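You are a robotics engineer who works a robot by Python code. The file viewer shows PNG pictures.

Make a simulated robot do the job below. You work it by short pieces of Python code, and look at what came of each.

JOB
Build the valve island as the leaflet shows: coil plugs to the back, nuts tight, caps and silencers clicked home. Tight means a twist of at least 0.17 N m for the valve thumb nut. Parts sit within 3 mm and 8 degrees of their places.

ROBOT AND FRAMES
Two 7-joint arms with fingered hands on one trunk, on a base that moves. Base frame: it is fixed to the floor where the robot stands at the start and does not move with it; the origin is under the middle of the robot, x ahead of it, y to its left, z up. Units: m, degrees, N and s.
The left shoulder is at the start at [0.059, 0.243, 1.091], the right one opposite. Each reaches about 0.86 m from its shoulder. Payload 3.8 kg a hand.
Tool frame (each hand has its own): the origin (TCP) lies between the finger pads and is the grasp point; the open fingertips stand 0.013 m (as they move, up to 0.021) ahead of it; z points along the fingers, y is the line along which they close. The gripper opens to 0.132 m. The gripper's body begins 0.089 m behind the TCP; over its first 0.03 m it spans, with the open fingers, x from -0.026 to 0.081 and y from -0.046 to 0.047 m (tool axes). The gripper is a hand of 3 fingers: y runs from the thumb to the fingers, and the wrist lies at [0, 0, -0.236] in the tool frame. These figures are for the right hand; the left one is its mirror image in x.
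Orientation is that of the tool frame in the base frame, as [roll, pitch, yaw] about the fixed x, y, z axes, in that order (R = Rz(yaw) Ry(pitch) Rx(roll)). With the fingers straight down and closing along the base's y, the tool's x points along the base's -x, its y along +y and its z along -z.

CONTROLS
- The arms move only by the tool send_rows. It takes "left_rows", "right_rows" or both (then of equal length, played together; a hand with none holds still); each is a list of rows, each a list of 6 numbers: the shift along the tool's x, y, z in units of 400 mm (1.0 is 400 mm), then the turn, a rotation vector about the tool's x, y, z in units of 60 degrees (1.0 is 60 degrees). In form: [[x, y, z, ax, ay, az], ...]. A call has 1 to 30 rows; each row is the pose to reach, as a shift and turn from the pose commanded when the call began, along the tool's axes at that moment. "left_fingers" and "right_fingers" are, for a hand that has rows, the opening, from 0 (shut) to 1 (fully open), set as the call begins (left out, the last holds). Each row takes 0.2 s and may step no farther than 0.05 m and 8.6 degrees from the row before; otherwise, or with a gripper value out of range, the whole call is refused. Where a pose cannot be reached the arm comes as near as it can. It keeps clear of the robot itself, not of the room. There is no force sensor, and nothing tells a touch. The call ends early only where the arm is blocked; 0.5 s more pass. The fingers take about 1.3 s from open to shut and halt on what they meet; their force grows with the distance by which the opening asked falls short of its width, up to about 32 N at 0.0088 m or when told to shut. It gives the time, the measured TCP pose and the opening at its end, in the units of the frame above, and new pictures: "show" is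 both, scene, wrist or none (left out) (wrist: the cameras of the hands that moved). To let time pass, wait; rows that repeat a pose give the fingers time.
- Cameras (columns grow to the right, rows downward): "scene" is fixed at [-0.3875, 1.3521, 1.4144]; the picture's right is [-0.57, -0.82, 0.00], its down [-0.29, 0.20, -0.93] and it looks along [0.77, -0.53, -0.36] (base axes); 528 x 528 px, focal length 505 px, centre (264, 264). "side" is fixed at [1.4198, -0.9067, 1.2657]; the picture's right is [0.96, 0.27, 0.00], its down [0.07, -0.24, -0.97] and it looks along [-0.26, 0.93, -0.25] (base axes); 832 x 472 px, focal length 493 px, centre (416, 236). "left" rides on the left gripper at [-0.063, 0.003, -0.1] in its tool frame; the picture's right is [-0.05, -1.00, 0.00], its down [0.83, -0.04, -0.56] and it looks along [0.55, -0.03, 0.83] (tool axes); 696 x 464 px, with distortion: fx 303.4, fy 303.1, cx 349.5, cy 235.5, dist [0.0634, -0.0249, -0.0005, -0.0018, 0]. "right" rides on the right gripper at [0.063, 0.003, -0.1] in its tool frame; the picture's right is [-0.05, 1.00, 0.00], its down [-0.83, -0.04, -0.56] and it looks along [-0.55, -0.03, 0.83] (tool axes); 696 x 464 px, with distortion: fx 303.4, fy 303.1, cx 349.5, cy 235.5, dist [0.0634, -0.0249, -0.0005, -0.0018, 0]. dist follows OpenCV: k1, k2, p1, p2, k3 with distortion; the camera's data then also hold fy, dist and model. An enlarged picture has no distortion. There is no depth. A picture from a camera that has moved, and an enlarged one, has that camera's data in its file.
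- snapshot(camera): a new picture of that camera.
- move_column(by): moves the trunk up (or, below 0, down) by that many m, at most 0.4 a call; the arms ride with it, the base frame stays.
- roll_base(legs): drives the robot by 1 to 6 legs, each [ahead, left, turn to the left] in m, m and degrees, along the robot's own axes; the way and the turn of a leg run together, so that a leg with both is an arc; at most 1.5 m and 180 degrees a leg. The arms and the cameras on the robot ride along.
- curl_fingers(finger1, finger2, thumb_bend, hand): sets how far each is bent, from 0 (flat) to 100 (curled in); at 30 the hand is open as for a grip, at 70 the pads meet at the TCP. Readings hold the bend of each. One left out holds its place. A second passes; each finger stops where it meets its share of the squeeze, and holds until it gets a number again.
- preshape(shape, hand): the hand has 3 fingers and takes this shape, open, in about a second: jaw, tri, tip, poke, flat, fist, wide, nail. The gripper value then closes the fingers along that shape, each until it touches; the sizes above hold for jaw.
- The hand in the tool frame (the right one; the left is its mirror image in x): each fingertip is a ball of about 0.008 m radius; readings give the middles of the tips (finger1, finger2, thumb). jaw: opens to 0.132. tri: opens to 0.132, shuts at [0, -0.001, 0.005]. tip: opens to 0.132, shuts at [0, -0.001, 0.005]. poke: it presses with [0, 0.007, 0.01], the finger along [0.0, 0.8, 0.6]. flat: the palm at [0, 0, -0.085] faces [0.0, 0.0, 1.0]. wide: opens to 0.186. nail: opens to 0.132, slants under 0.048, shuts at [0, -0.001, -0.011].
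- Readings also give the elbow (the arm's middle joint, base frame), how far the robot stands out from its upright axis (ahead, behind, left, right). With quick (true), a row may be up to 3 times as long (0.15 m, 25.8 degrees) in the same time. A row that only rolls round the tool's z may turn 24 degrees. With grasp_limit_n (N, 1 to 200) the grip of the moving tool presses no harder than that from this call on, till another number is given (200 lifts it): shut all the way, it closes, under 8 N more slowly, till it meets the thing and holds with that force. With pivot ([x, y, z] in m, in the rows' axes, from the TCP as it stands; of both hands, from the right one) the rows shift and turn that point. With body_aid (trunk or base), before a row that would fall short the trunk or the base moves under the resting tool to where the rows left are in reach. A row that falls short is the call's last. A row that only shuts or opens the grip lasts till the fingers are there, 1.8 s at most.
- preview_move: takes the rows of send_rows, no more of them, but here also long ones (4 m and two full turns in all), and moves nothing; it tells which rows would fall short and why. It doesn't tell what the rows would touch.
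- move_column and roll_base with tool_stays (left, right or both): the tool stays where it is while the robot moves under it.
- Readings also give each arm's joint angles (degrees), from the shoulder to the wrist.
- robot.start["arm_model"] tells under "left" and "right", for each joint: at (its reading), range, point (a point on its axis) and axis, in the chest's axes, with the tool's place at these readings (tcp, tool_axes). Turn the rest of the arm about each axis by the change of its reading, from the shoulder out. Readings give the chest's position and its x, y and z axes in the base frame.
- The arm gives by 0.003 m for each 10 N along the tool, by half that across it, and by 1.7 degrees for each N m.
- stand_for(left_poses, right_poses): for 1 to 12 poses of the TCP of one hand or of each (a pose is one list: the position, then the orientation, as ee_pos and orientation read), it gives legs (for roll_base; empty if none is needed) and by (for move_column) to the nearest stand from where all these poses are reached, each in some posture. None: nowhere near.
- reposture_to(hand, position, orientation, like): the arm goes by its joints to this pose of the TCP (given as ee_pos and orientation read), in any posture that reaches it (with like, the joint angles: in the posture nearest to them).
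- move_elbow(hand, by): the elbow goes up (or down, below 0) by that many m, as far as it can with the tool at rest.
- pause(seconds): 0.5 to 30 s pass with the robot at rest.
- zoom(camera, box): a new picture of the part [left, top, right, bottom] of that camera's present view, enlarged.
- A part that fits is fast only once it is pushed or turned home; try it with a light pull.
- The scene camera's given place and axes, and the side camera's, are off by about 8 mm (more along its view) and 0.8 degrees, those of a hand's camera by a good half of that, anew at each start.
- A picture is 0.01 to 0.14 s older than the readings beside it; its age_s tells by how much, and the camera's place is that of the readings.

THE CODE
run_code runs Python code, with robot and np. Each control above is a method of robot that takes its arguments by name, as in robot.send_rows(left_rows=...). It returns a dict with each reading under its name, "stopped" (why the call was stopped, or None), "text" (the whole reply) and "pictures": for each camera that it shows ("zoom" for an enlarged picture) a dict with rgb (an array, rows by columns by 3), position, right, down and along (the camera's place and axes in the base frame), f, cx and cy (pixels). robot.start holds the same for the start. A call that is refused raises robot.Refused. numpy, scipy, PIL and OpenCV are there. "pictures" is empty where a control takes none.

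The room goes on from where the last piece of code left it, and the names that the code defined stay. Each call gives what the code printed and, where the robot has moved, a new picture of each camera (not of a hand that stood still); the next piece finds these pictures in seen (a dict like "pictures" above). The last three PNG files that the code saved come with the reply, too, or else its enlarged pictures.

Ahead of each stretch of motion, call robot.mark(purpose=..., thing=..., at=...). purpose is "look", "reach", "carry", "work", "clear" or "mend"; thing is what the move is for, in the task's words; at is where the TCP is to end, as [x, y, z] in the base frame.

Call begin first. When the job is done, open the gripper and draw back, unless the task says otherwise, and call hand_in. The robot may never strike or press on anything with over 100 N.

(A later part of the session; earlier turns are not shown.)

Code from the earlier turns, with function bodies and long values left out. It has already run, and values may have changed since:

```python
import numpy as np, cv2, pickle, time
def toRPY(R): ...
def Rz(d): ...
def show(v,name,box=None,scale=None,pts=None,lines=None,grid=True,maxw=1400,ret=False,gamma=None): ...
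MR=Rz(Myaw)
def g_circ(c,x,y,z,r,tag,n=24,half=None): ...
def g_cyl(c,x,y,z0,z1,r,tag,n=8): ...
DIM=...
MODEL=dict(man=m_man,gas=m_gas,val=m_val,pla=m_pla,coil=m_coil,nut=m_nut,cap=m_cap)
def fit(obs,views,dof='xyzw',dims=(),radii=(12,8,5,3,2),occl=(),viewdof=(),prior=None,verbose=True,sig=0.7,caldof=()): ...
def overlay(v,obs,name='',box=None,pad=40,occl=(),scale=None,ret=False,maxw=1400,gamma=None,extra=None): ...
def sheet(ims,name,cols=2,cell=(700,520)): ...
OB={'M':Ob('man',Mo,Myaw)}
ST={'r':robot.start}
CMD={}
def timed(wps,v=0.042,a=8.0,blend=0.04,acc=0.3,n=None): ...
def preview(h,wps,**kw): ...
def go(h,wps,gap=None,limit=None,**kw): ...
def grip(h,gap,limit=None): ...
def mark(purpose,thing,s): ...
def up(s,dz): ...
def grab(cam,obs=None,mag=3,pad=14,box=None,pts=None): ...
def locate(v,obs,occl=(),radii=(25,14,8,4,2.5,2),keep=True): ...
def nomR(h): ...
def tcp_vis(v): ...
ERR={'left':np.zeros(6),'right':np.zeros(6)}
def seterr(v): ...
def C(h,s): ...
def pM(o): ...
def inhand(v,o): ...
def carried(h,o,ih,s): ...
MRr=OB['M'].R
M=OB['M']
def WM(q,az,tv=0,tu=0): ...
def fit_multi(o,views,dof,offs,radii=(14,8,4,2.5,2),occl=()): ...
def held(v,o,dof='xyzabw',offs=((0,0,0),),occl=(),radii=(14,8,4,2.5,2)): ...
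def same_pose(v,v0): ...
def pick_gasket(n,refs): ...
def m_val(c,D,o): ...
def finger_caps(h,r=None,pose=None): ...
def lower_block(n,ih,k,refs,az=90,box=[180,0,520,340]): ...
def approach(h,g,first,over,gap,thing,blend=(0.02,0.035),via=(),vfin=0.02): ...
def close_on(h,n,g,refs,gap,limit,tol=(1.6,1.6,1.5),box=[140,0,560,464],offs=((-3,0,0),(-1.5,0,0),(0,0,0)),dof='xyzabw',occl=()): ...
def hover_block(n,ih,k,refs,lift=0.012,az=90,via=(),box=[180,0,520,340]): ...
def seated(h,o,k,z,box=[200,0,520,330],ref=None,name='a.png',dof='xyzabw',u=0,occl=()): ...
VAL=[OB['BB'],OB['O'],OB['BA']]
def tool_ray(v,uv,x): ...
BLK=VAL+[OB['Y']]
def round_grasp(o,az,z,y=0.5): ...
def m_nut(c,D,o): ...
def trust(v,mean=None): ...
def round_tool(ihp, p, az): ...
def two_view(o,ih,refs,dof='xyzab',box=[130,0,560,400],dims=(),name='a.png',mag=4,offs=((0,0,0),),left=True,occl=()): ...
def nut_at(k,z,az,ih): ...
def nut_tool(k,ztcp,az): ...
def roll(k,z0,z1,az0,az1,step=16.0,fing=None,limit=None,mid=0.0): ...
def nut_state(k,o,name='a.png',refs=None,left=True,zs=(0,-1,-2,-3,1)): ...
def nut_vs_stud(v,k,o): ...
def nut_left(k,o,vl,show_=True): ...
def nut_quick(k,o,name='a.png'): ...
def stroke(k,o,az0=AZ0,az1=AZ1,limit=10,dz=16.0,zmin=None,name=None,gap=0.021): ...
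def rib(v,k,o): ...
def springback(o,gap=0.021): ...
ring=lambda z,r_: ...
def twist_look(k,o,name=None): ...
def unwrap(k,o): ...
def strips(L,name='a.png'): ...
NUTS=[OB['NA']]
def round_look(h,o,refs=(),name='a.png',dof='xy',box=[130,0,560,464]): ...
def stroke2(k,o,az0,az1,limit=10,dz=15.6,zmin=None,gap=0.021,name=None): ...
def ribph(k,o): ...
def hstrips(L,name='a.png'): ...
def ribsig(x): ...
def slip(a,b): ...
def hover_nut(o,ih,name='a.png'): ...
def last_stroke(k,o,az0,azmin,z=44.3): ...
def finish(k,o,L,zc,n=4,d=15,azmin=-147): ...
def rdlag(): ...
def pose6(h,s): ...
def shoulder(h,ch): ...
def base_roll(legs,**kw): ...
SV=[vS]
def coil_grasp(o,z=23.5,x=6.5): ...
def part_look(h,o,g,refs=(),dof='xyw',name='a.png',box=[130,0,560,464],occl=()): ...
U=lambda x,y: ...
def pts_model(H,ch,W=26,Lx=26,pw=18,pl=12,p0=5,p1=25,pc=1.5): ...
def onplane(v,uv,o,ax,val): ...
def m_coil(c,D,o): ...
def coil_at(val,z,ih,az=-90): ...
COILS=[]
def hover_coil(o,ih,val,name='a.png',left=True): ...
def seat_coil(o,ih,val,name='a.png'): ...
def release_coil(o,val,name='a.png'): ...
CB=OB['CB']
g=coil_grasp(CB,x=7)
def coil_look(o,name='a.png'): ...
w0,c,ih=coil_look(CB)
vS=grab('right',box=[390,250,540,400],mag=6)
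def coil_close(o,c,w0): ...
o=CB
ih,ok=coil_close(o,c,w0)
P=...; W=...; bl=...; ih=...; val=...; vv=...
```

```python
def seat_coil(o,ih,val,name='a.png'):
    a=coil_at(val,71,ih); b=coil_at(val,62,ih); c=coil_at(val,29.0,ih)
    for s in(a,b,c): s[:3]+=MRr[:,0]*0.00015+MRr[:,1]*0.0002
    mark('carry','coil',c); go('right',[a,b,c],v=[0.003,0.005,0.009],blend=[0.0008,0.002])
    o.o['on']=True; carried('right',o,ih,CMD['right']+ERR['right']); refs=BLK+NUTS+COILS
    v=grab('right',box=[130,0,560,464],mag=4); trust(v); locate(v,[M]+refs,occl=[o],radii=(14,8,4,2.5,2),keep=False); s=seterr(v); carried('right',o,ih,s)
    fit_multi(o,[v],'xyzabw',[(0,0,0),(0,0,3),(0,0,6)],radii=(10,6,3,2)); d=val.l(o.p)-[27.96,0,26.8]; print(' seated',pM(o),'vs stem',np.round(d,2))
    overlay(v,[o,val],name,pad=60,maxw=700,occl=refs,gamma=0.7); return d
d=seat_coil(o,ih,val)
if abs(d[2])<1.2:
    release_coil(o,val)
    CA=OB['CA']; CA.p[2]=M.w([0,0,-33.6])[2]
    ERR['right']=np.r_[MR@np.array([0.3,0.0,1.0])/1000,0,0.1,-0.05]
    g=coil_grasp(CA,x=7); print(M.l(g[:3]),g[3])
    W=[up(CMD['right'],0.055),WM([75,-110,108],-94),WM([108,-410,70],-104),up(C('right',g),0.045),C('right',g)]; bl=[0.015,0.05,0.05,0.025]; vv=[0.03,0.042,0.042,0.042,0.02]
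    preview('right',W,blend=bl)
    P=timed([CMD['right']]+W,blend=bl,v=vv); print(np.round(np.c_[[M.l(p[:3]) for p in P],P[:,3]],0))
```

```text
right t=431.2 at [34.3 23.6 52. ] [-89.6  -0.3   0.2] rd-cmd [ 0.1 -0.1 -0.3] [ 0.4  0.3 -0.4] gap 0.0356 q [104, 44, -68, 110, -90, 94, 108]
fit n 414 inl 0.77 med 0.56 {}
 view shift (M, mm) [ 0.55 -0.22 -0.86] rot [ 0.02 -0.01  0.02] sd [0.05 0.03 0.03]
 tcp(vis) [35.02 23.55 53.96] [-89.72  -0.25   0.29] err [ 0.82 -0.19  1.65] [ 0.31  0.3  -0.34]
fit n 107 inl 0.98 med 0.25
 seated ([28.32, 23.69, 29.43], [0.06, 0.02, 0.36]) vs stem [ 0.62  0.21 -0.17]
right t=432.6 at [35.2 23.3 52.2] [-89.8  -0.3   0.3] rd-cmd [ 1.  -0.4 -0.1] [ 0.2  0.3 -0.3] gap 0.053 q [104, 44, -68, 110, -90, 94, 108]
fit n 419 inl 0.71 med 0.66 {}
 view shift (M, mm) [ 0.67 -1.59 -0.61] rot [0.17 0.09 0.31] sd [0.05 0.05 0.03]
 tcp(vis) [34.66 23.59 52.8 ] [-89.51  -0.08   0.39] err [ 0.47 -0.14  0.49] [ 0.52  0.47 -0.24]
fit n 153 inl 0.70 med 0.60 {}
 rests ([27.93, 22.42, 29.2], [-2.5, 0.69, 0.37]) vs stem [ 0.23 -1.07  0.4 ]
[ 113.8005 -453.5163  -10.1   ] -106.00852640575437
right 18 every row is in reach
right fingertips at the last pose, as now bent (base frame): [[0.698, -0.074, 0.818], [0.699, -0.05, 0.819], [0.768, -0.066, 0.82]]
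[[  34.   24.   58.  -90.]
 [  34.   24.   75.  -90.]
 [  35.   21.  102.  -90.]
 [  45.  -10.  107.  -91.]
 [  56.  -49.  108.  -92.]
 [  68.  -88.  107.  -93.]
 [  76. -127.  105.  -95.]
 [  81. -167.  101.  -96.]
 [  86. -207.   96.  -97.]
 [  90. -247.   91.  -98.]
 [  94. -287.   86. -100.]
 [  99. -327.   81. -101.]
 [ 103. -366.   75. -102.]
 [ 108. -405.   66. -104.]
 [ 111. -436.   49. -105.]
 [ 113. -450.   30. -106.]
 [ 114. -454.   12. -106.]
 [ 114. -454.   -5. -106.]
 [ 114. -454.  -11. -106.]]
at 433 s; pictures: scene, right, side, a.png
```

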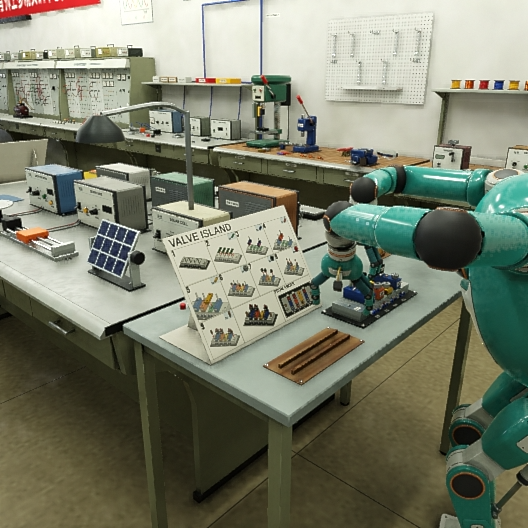

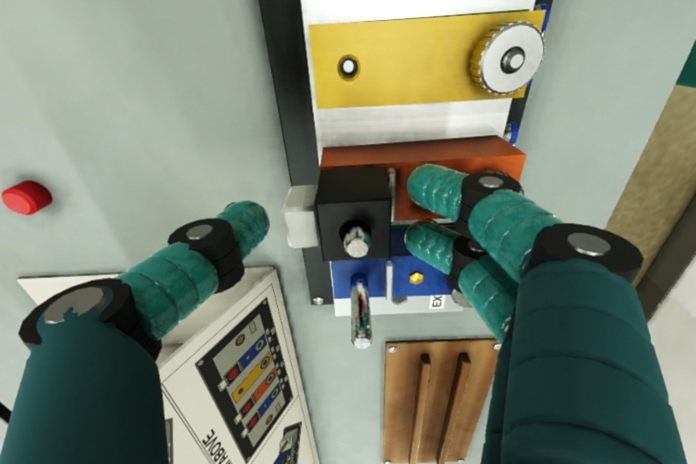

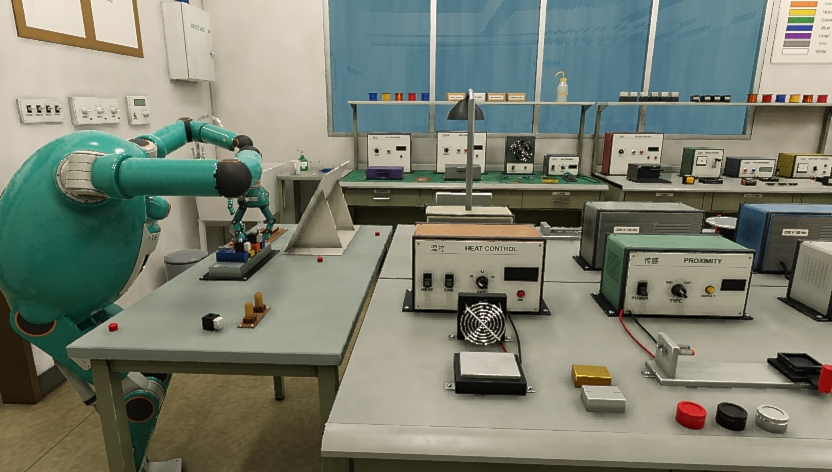

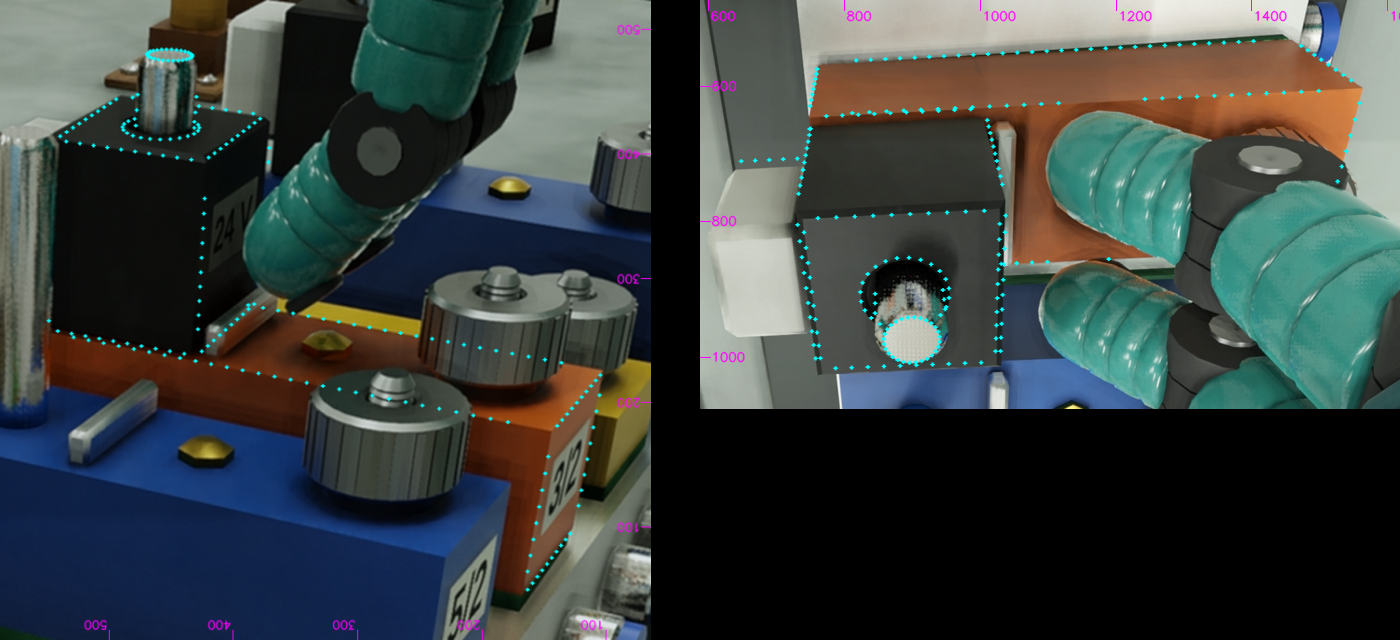

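```python
o.p=M.w([28.3,23.7,29.5]); o.R=Rz(M.yaw+0.36)
mark('reach','coil',g)
go('right',W,gap=0.058,blend=bl,v=vv)
w0,c,ih=coil_look(CA)
```

```text
right t=436.9 at [ 115.  -453.8  -12.2] [-105.8   -0.1   -0.2] rd-cmd [ 1.  -0.3 -1.4] [ 0.2 -0.  -0.2] gap 0.0573 q [72, 120, -77, 117, -78, 57, 50]
fit n 76 inl 0.79 med 0.33
([106.84, -450.71, -33.25], [0.0, 0.0, -16.04]) in hand [-1.02  6.92 22.75] [-179.86   -0.26  -89.85] tips [[-29.3, -13.3, 17.8], [-30.0, 11.3, 17.9], [44.7, -0.8, 18.5]]
at 437 s; pictures: scene, right, side, a.png
```

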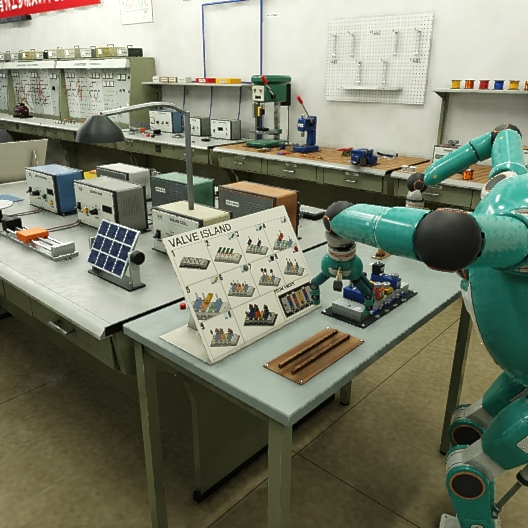

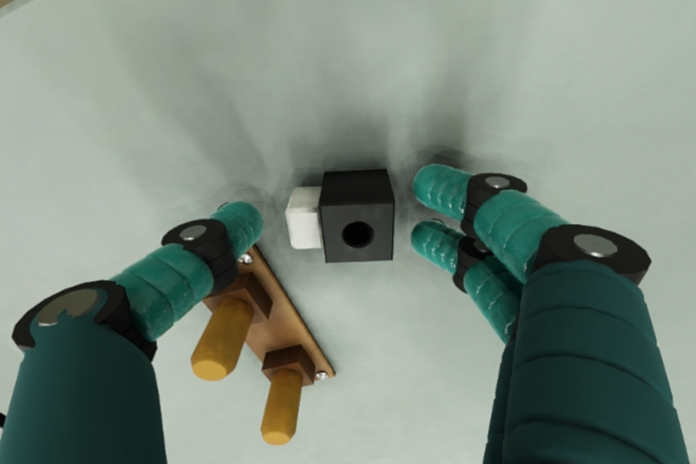

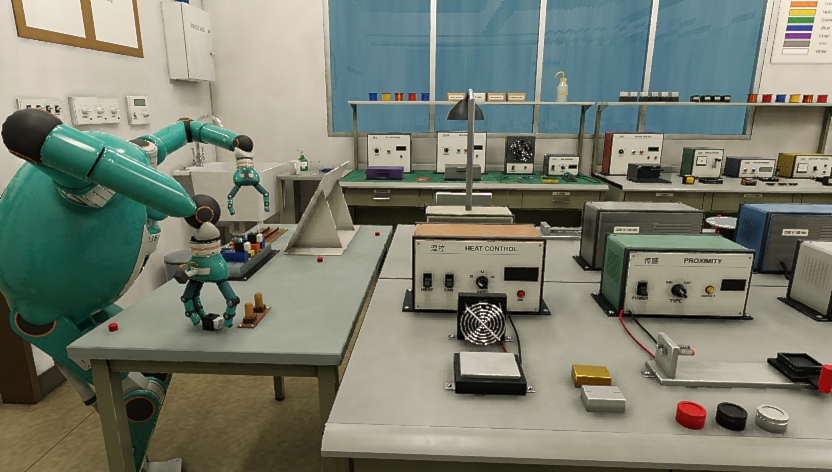

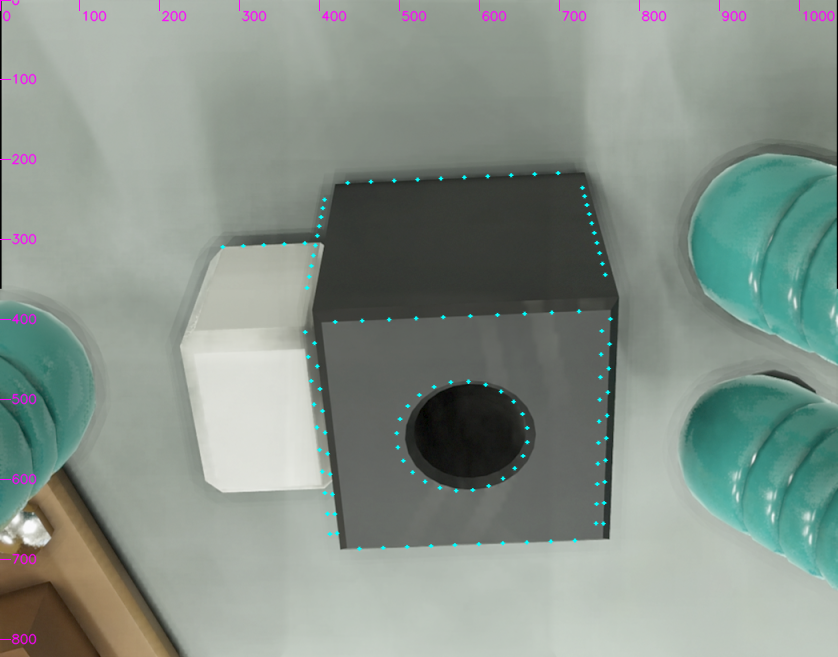

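```python
vS=grab('right',box=[180,230,350,455],mag=6); same_pose(vS,w0); SV.append(vS); show(vS,'b.png',maxw=800)
c.p=c.w([-0.8,0,0])
o=CA; ih,ok=coil_close(o,c,w0)
if ok:
    ERR['right']=np.r_[MR@np.array([0.6,-0.1,0.9])/1000,0.1,0.15,-0.15]
    val=VAL[0]; tg=coil_at(val,74,ih); print(M.l(tg[:3]),tg[3:])
    W=[up(CMD['right'],0.07),WM([90,-230,115],-99),up(tg,0.026)+np.r_[MR@np.array([0.006,-0.006,0]),0,0,0],tg]; bl=[0.04,0.06,0.02]; vv=[0.03,0.042,0.042,0.015]
    P=timed([CMD['right']]+W,blend=bl,v=vv); print(np.round(np.c_[[M.l(p[:3]) for p in P],P[:,3]],0))
    r=preview('right',W,blend=bl)
    if 'every row' in r['text']:
        mark('carry','coil',tg); go('right',W,blend=bl,v=vv)
        v,ih=hover_coil(o,ih,val)
```

```text
right t=438.4 at [ 115.3 -454.1  -12.2] [-105.8   -0.1   -0.3] rd-cmd [ 1.3 -0.6 -1.4] [ 0.2 -0.  -0.3] gap 0.0349 q [72, 120, -77, 117, -78, 57, 50]
fit n 109 inl 0.94 med 0.29
 part ([107.62, -450.88, -33.26], [-0.6, -0.61, -14.65]) in hand [-1.06  6.13 22.77] [179.55   0.36 -91.25]
 tips in part [[-19.1, -12.9, 17.1], [-18.4, 11.4, 17.5], [32.0, -2.3, 18.4]]
[33.1548 71.0299 95.8163] [-91.5197   0.2136   0.6022]
[[ 114. -454.   -5. -106.]
 [ 114. -454.   14. -106.]
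 [ 113. -450.   43. -106.]
 [ 111. -427.   64. -105.]
 [ 107. -388.   75. -104.]
 [ 102. -347.   86. -103.]
 [  98. -307.   96. -101.]
 [  94. -266.  105. -100.]
 [  88. -225.  112.  -99.]
 [  82. -184.  116.  -98.]
 [  75. -143.  117.  -97.]
 [  68. -101.  118.  -96.]
 [  61.  -60.  119.  -95.]
 [  54.  -19.  120.  -94.]
 [  47.   21.  121.  -93.]
 [  42.   50.  121.  -92.]
 [  38.   65.  115.  -92.]
 [  35.   70.  102.  -92.]
 [  33.   71.   96.  -92.]]
right 18 every row is in reach
right fingertips at the last pose, as now bent (base frame): [[0.513, 0.412, 0.926], [0.508, 0.436, 0.926], [0.561, 0.434, 0.927]]
right t=442.6 at [33.8 71.4 95.4] [-91.7   0.5   0.4] rd-cmd [ 0.7  0.5 -0.7] [-0.2  0.3 -0.2] gap 0.0334 q [111, 37, -66, 101, -86, 97, 109]
fit n 473 inl 0.79 med 0.55 {}
 view shift (M, mm) [ 0.45 -0.82  0.2 ] rot [ 0.05 -0.06  0.13] sd [0.06 0.06 0.04]
 tcp(vis) [33.17 70.8  96.93] [-91.67   0.49   0.36] err [ 0.11 -0.16  0.78] [-0.15  0.28 -0.24]
fit n 108 inl 0.98 med 0.22 {}
 right only ([27.1, 72.79, 73.49], [0.93, -0.08, -0.42])
fit n 1039 inl 0.89 med 0.44 {}
 view shift (M, mm) [-0.28 -0.84  1.53] rot [-0.   -0.2   0.04] sd [0.08 0.05 0.08]
fit n 186 inl 0.97 med 0.30 {}
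 both ([27.04, 72.76, 73.52], [0.9, 0.05, -0.37])
fit n 273 inl 0.94 med 0.35 {}
 valve ([-0.55, 72.34, 2.8], [0.0, 0.0, -0.53]) was ([-0.45, 72.45, 2.8], [0.0, 0.0, -0.24])
 in hand [-1.47  6.18 23.12] [-179.66    0.2   -91.37] coil vs stem [-0.38  0.67 70.72]
at 443 s; pictures: scene, right, side, b.png, a.png
```

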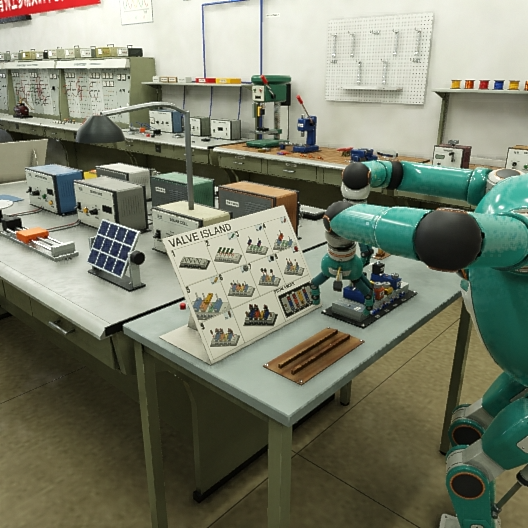

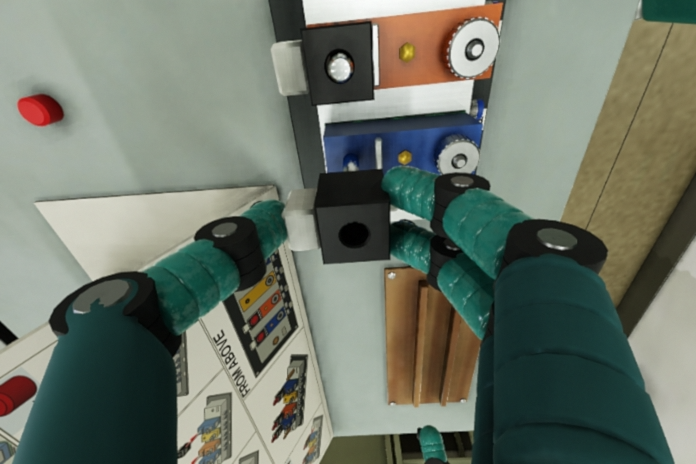

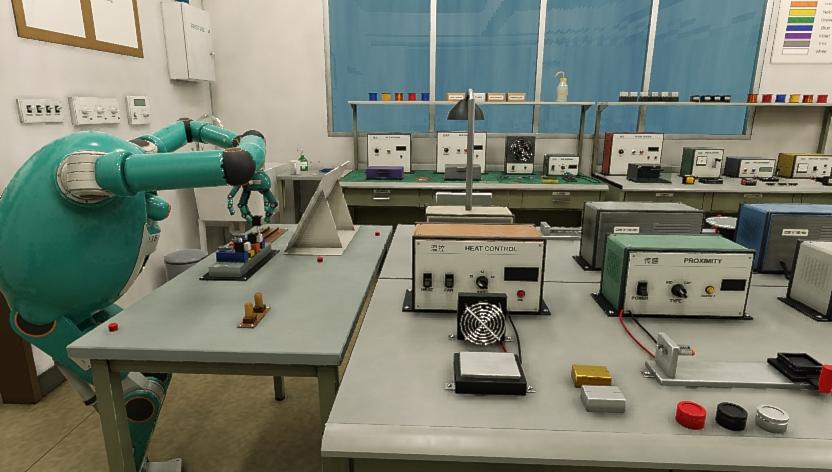

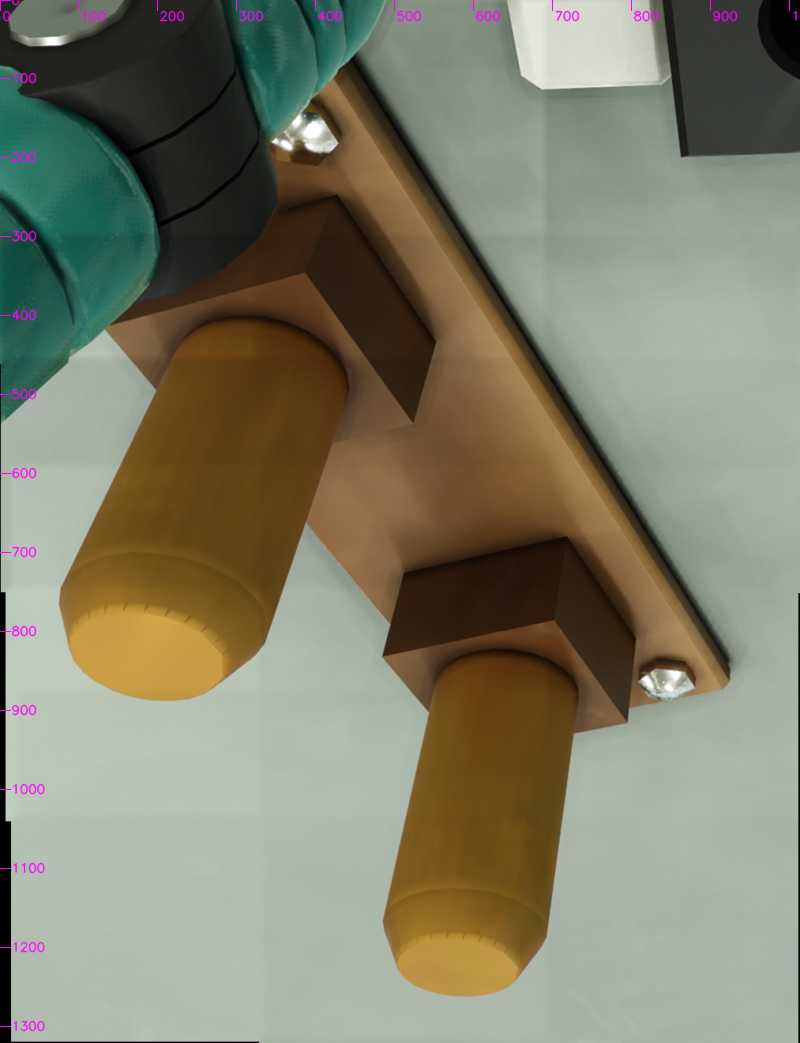

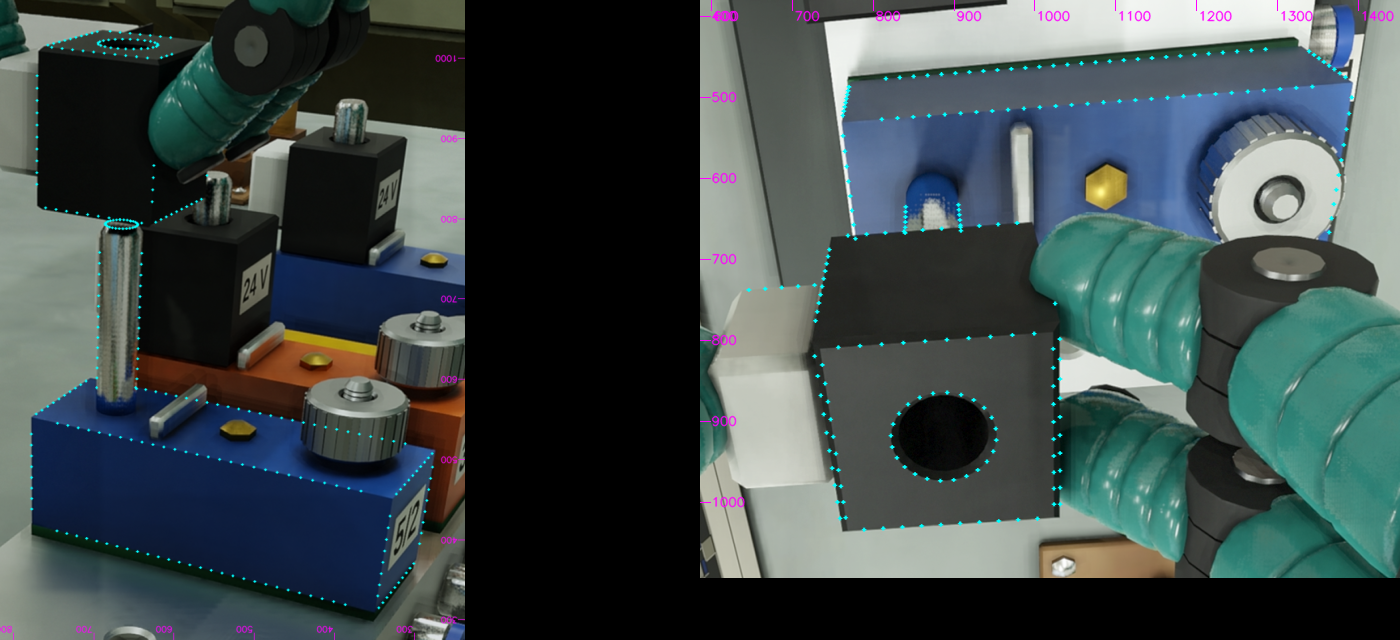

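```python
d=seat_coil(o,ih,val)
if abs(d[2])<1.2:
    keep=(o.p.copy(),o.R.copy()); release_coil(o,val); print(pM(o))
```

```text
right t=444.8 at [33.9 70.5 51.7] [-91.7  -0.7   0.3] rd-cmd [ 0.3 -0.3  0.1] [-0.  -0.  -0.1] gap 0.0338 q [107, 36, -69, 100, -90, 95, 109]
fit n 412 inl 0.74 med 0.57 {}
 view shift (M, mm) [ 0.45 -0.39 -0.4 ] rot [ 0.12 -0.03  0.1 ] sd [0.03 0.03 0.03]
 tcp(vis) [33.26 70.43 53.18] [-91.62  -0.62   0.18] err [-0.31 -0.4   1.51] [ 0.07  0.04 -0.18]
fit n 102 inl 0.98 med 0.27
 seated ([27.19, 72.09, 30.05], [0.35, 0.62, -0.41]) vs stem [-0.22  0.    0.45]
right t=446.0 at [33.9 70.6 51.7] [-91.7  -0.7   0.3] rd-cmd [ 0.3 -0.2  0.1] [-0.  -0.  -0.1] gap 0.0532 q [107, 36, -69, 100, -90, 95, 109]
fit n 407 inl 0.77 med 0.54 {}
 view shift (M, mm) [ 0.45 -0.19 -0.72] rot [ 0.1  -0.05  0.1 ] sd [0.03 0.02 0.03]
 tcp(vis) [33.3  70.63 52.76] [-91.61  -0.61   0.14] err [-0.26 -0.2   1.09] [ 0.07  0.05 -0.22]
fit n 198 inl 0.93 med 0.27 {}
 rests ([27.33, 72.25, 29.62], [0.11, -0.01, -0.45]) vs stem [-0.08  0.17  0.82]
([27.33, 72.25, 29.62], [0.11, -0.01, -0.45])
at 446 s; pictures: scene, right, side, a.png
```

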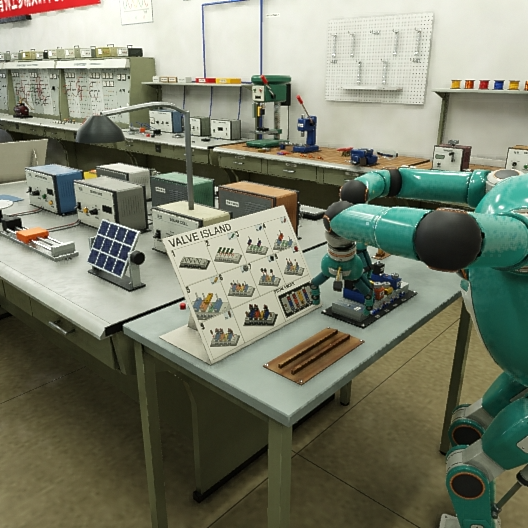

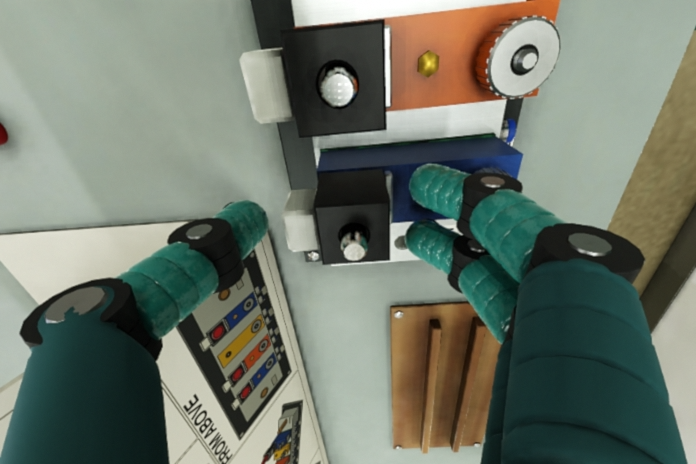

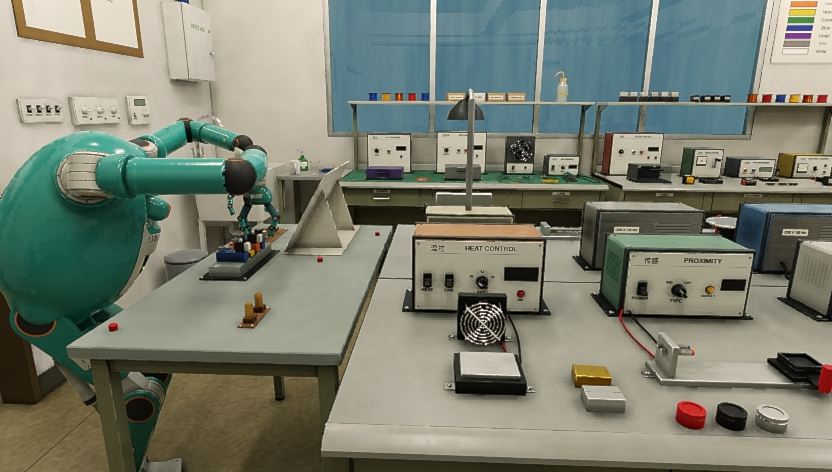

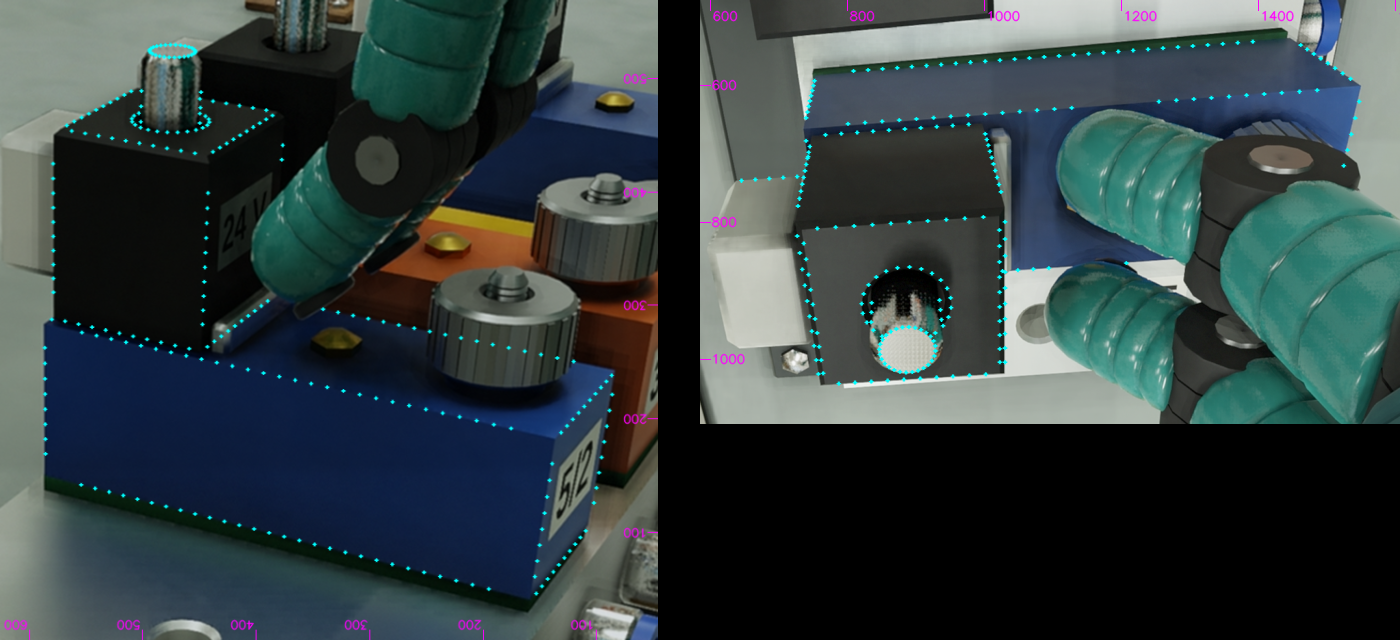

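View /workdir/runs/start0/leaf.png

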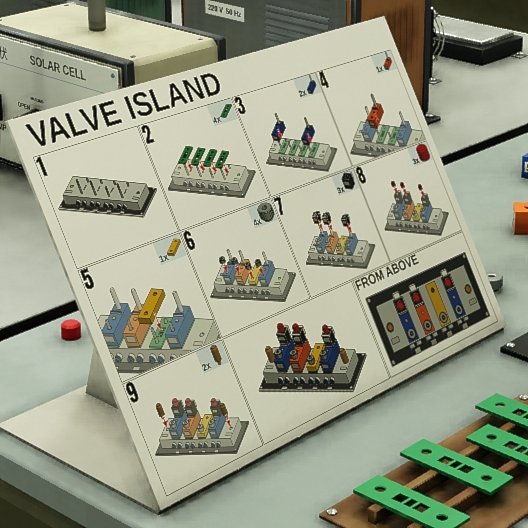

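```python
vl=grab('left',box=[400,150,696,464],mag=4)
vr=grab('right',box=[150,230,340,464],mag=5)
sheet([vl.img[::-1,::-1],vr.img[::-1,::-1]],'a.png',cell=(900,950))
print(M.l(vl.pose()[0]))
```

```text
[-113.2619  359.2241  152.0277]
at 446 s; pictures: a.png
```

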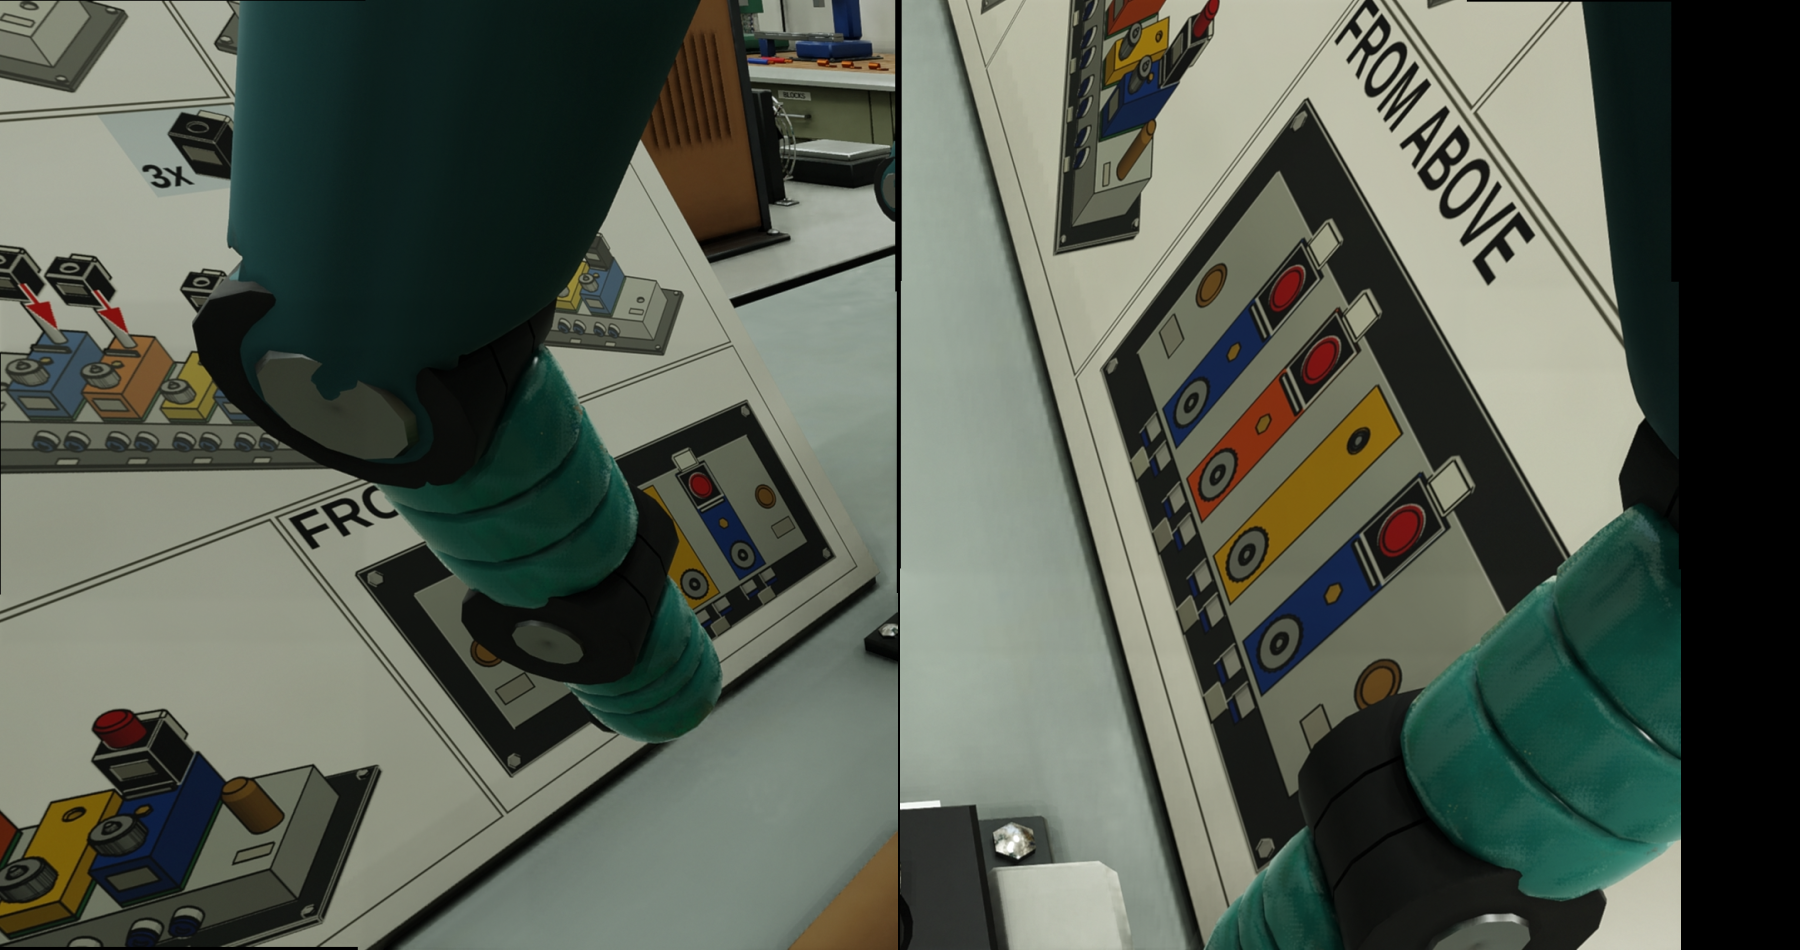

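```python
KB=OB['KB']; print(pM(KB)); 
ERR['right']=np.r_[MR@np.array([0.5,0.0,0.7])/1000,0.0,0.1,-0.05]
g=round_grasp(KB,0,15.3,y=1.5); print(M.l(g[:3]))
W=[up(CMD['right'],0.05)+np.r_[0,0,0,2,0,0],WM([110,38,108],-25),WM([205,36,60],-2),up(C('right',g),0.035),C('right',g)]; bl=[0.015,0.04,0.04,0.02]; vv=[0.03,0.042,0.042,0.035,0.018]
preview('right',W,blend=bl)
P=timed([CMD['right']]+W,blend=bl,v=vv); print(np.round(np.c_[[M.l(p[:3]) for p in P],P[:,3]],0))
a=robot.zoom(camera='side',box=[190,130,310,250])['pictures']['zoom']['rgb']; b=robot.zoom(camera='scene',box=[320,160,420,260])['pictures']['zoom']['rgb']
sheet([np.asarray(a),np.asarray(b)],'a.png',cell=(700,560))
q=np.array(ST['r']['right_joint angles']); print(ST['r']['right_elbow'],M.l(ST['r']['right_elbow']))
```

```text
([228.96, 43.09, -33.74], [0.0, 0.0, -12.98])
[228.9643  44.5933 -18.441 ]
right 18 every row is in reach
right fingertips at the last pose, as now bent (base frame): [[0.751, 0.416, 0.811], [0.728, 0.411, 0.812], [0.724, 0.483, 0.813]]
[[ 34.  71.  58. -91.]
 [ 34.  71.  76. -91.]
 [ 37.  69.  98. -87.]
 [ 46.  65. 102. -79.]
 [ 56.  61. 103. -71.]
 [ 65.  57. 104. -63.]
 [ 74.  53. 105. -55.]
 [ 84.  49. 105. -47.]
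 [ 96.  46. 105. -39.]
 [109.  42. 103. -31.]
 [125.  39.  99. -23.]
 [151.  37.  88. -15.]
 [184.  37.  70.  -7.]
 [211.  39.  46.  -2.]
 [224.  43.  22.  -0.]
 [228.  45.   4.  -0.]
 [228.  45. -13.   0.]
 [228.  45. -19.   0.]]
[0.6619, 0.1599, 1.1042] [  96.258  -220.154   268.5831]
at 446 s; pictures: scene, side, a.png
```

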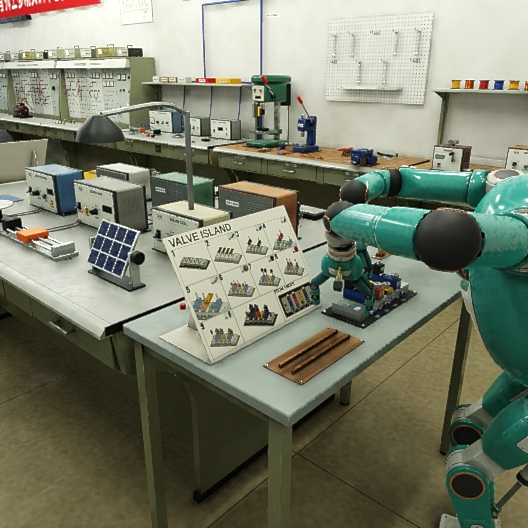

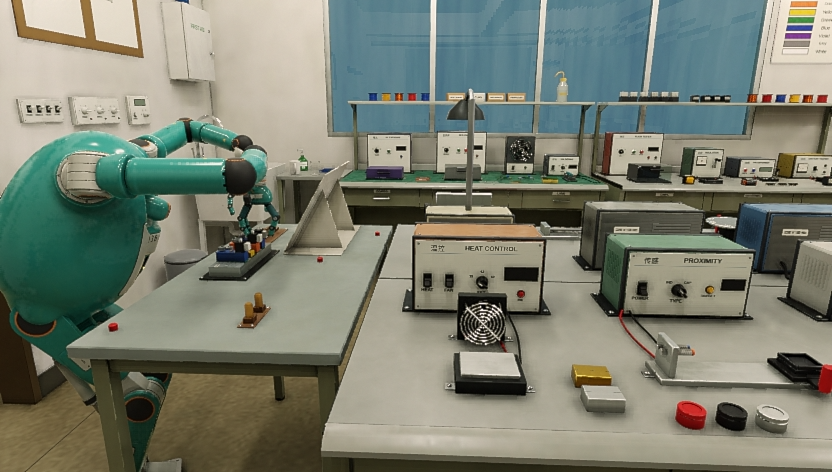

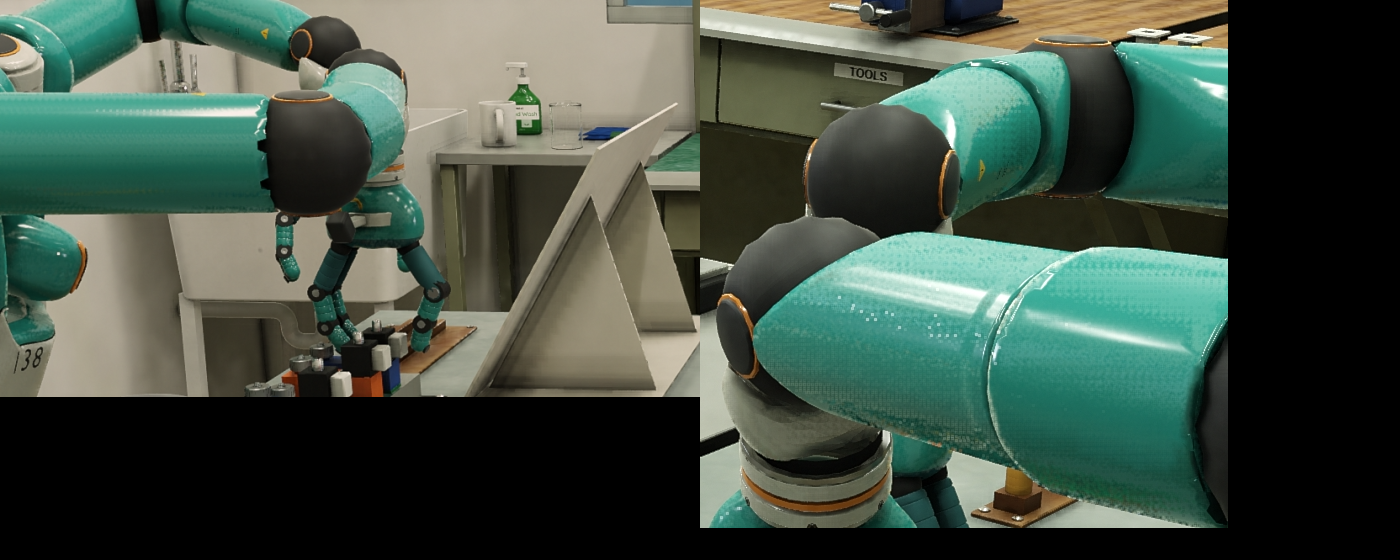

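```python
def go_split(h,W,i,gap2,gap1=None,limit=None,**kw):
    """one path; the opening changes after the waypoint i has been passed"""
    A=W[:i+1]; B=W[i+1:]; bl=kw['blend']; vv=kw['v']
    go(h,A,gap=gap1,blend=bl[:i] if i else 0.01,v=vv[:i+1])
    if ST['bad']: return
    return go(h,B,gap=gap2,limit=limit,blend=bl[i+1:] if len(B)>1 else 0.01,v=vv[i+1:])
W=[up(CMD['right'],0.045)+np.r_[0,0,0,3,0,0],WM([110,38,104],-25),WM([205,36,60],-2),up(C('right',g),0.035),C('right',g)]
mark('reach','cap',g)
go_split('right',W,0,0.030,blend=bl,v=vv)
def cap_look(h,o,name='a.png',dof='xyz',box=[280,170,420,265]):
    w=grab(h,box=box,mag=5); trust(w); c=o.copy()
    fit([c],[w],'xy',radii=(25,14,8,4,2.5)); a=inhand(w,c)[0]*1000
    d=c.copy(); fit([d],[w],'xyz',radii=(5,3,2)); print(' z fixed',pM(c)[0],np.round(a,2),'free',pM(d)[0],np.round(inhand(w,d)[0]*1000,2),'tips',w.tips.tolist())
    overlay(w,[d],name,box=[0,0,9999,9999],scale=1); return w,c,d
w0,c,d=cap_look('right',KB)
```

```text
right t=447.4 at [33.3 70.2 95.8] [-88.8  -0.6   0.2] rd-cmd [-0.3 -0.6 -0.8] [-0.1  0.1 -0.2] gap 0.0533 q [111, 37, -66, 100, -86, 98, 106]
right t=451.2 at [229.2  44.8 -20.5] [-0.2 -0.1 -0.1] rd-cmd [ 0.8  0.1 -1.7] [-0.2  0.  -0.2] gap 0.0293 q [102, 34, -70, 62, -97, 88, -21]
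fit n 52 inl 0.73 med 0.78 {}
fit n 68 inl 1.00 med 0.26 {}
 z fixed [228.68, 43.48, -33.74] [-0.19  1.21 14.81] free [229.56, 43.45, -31.88] [ 0.7   1.23 12.95] tips [[0.0122, 0.0228, 0.0051], [-0.0123, 0.0223, 0.0056], [0.0002, -0.0238, 0.0044]]
at 451 s; pictures: scene, right, side, a.png
```

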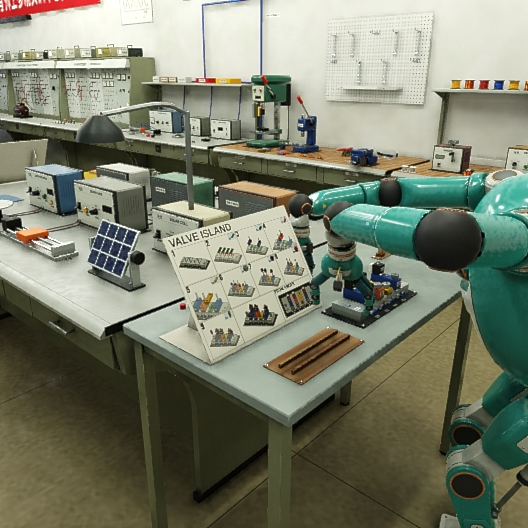

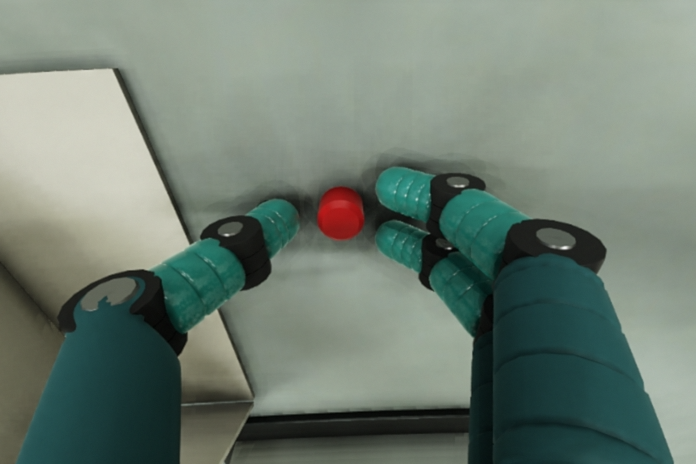

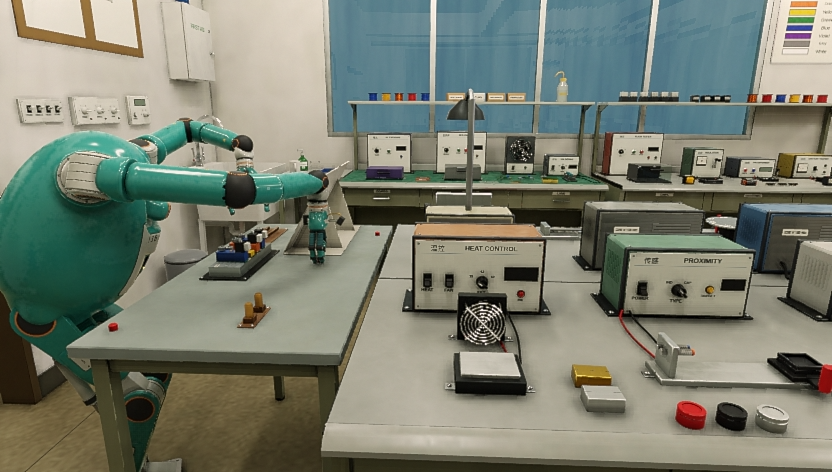

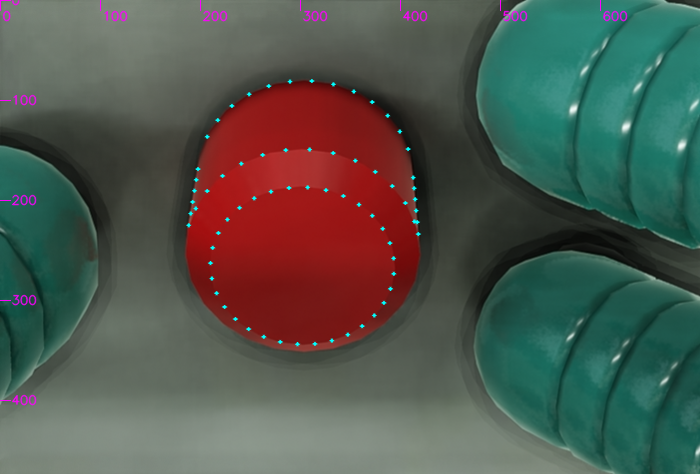

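```python
def m_cap(c,D,o):
    out=g_circ(c,0,0,D['kH']-D['kc'],D['kr'],'kt',40)+g_circ(c,0,0,D['kH'],D['ktr'],'ktt',32)+g_cyl(c,0,0,0.5,D['kH']-D['kc']-0.5,D['kr'],'ks',6)+g_circ(c,0,0,0,D['kr'],'kb',32,'near')
    if (c[2]-D['kH'])<1.15*np.hypot(c[0],c[1]): out[0]=g_circ(c,0,0,D['kH']-D['kc'],D['kr'],'kt',40,'near')[0]
    return out
MODEL['cap']=m_cap
D0=dict(DIM)
for dz in (0,0.8,1.9):
    DIM.update(D0); e=c.copy(); e.p=e.p+np.array([dz*0.55*MRr[0,0],dz*0.55*MRr[1,0],dz])/1000; f=fit([e],[w0],'xy',dims=('kr','ktr','kc','kH'),radii=(6,4,3,2,2)); print(dz,np.round(inhand(w0,e)[0]*1000,2))
DIM.update(D0)
```

```text
fit n 95 inl 1.00 med 0.19 {'kr': np.float64(8.93), 'ktr': np.float64(6.94), 'kc': np.float64(1.99), 'kH': np.float64(14.1)}
0 [-0.31  1.13 14.81]
fit n 95 inl 1.00 med 0.22 {'kr': np.float64(8.86), 'ktr': np.float64(6.89), 'kc': np.float64(1.97), 'kH': np.float64(14.0)}
0.8 [ 0.11  1.17 14.01]
fit n 95 inl 1.00 med 0.19 {'kr': np.float64(8.78), 'ktr': np.float64(6.82), 'kc': np.float64(1.95), 'kH': np.float64(13.86)}
1.9 [ 0.7   1.23 12.91]
at 451 s; pictures: none, as the robot has not moved
```

```python
DIM.update(kr=8.94,ktr=6.95,kc=2.0,kH=14.0)
KB.p=c.p.copy(); o=KB
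grip('right',0,limit=8)
w=grab('right',box=[280,170,420,265],mag=5); same_pose(w,w0); P_,R_=tcp_vis(w)
offs=[tuple((R_@np.array([x,y,0]))@o.R) for x in(0,) for y in(-1.5,0,1.5,3,4.5)]
fit_multi(o,[w],'xy',offs,radii=(10,6,3,2)); print(np.round(inhand(w,o)[0]*1000,2))
e=o.copy(); ih2=held(w,e,'xyzab',radii=(5,3,2)); ih=inhand(w,o); print(w.tips); overlay(w,[o],'a.png',box=[0,0,9999,9999],scale=1)
```

```text
right t=452.5 at [228.9  45.  -20.2] [-0.2 -0.1 -0.1] rd-cmd [ 0.5  0.2 -1.4] [-0.2  0.  -0.2] gap 0.0076 q [102, 34, -70, 62, -97, 88, -21]
fit n 75 inl 0.92 med 0.45
[ 0.34  1.73 14.81]
fit n 75 inl 0.96 med 0.22
 part ([229.52, 42.75, -33.34], [-0.7, -0.57, -12.97]) in hand [ 0.66  1.93 14.41] [179.36   0.38  12.65]
 tips in part [[13.7, -8.5, 7.8], [-10.5, -11.3, 8.1], [-4.7, 15.2, 10.2]]
[[ 0.0121  0.0131  0.0064]
 [-0.0121  0.0106  0.0063]
 [-0.0006 -0.0141  0.0044]]
at 452 s; pictures: scene, right, side, a.png
```

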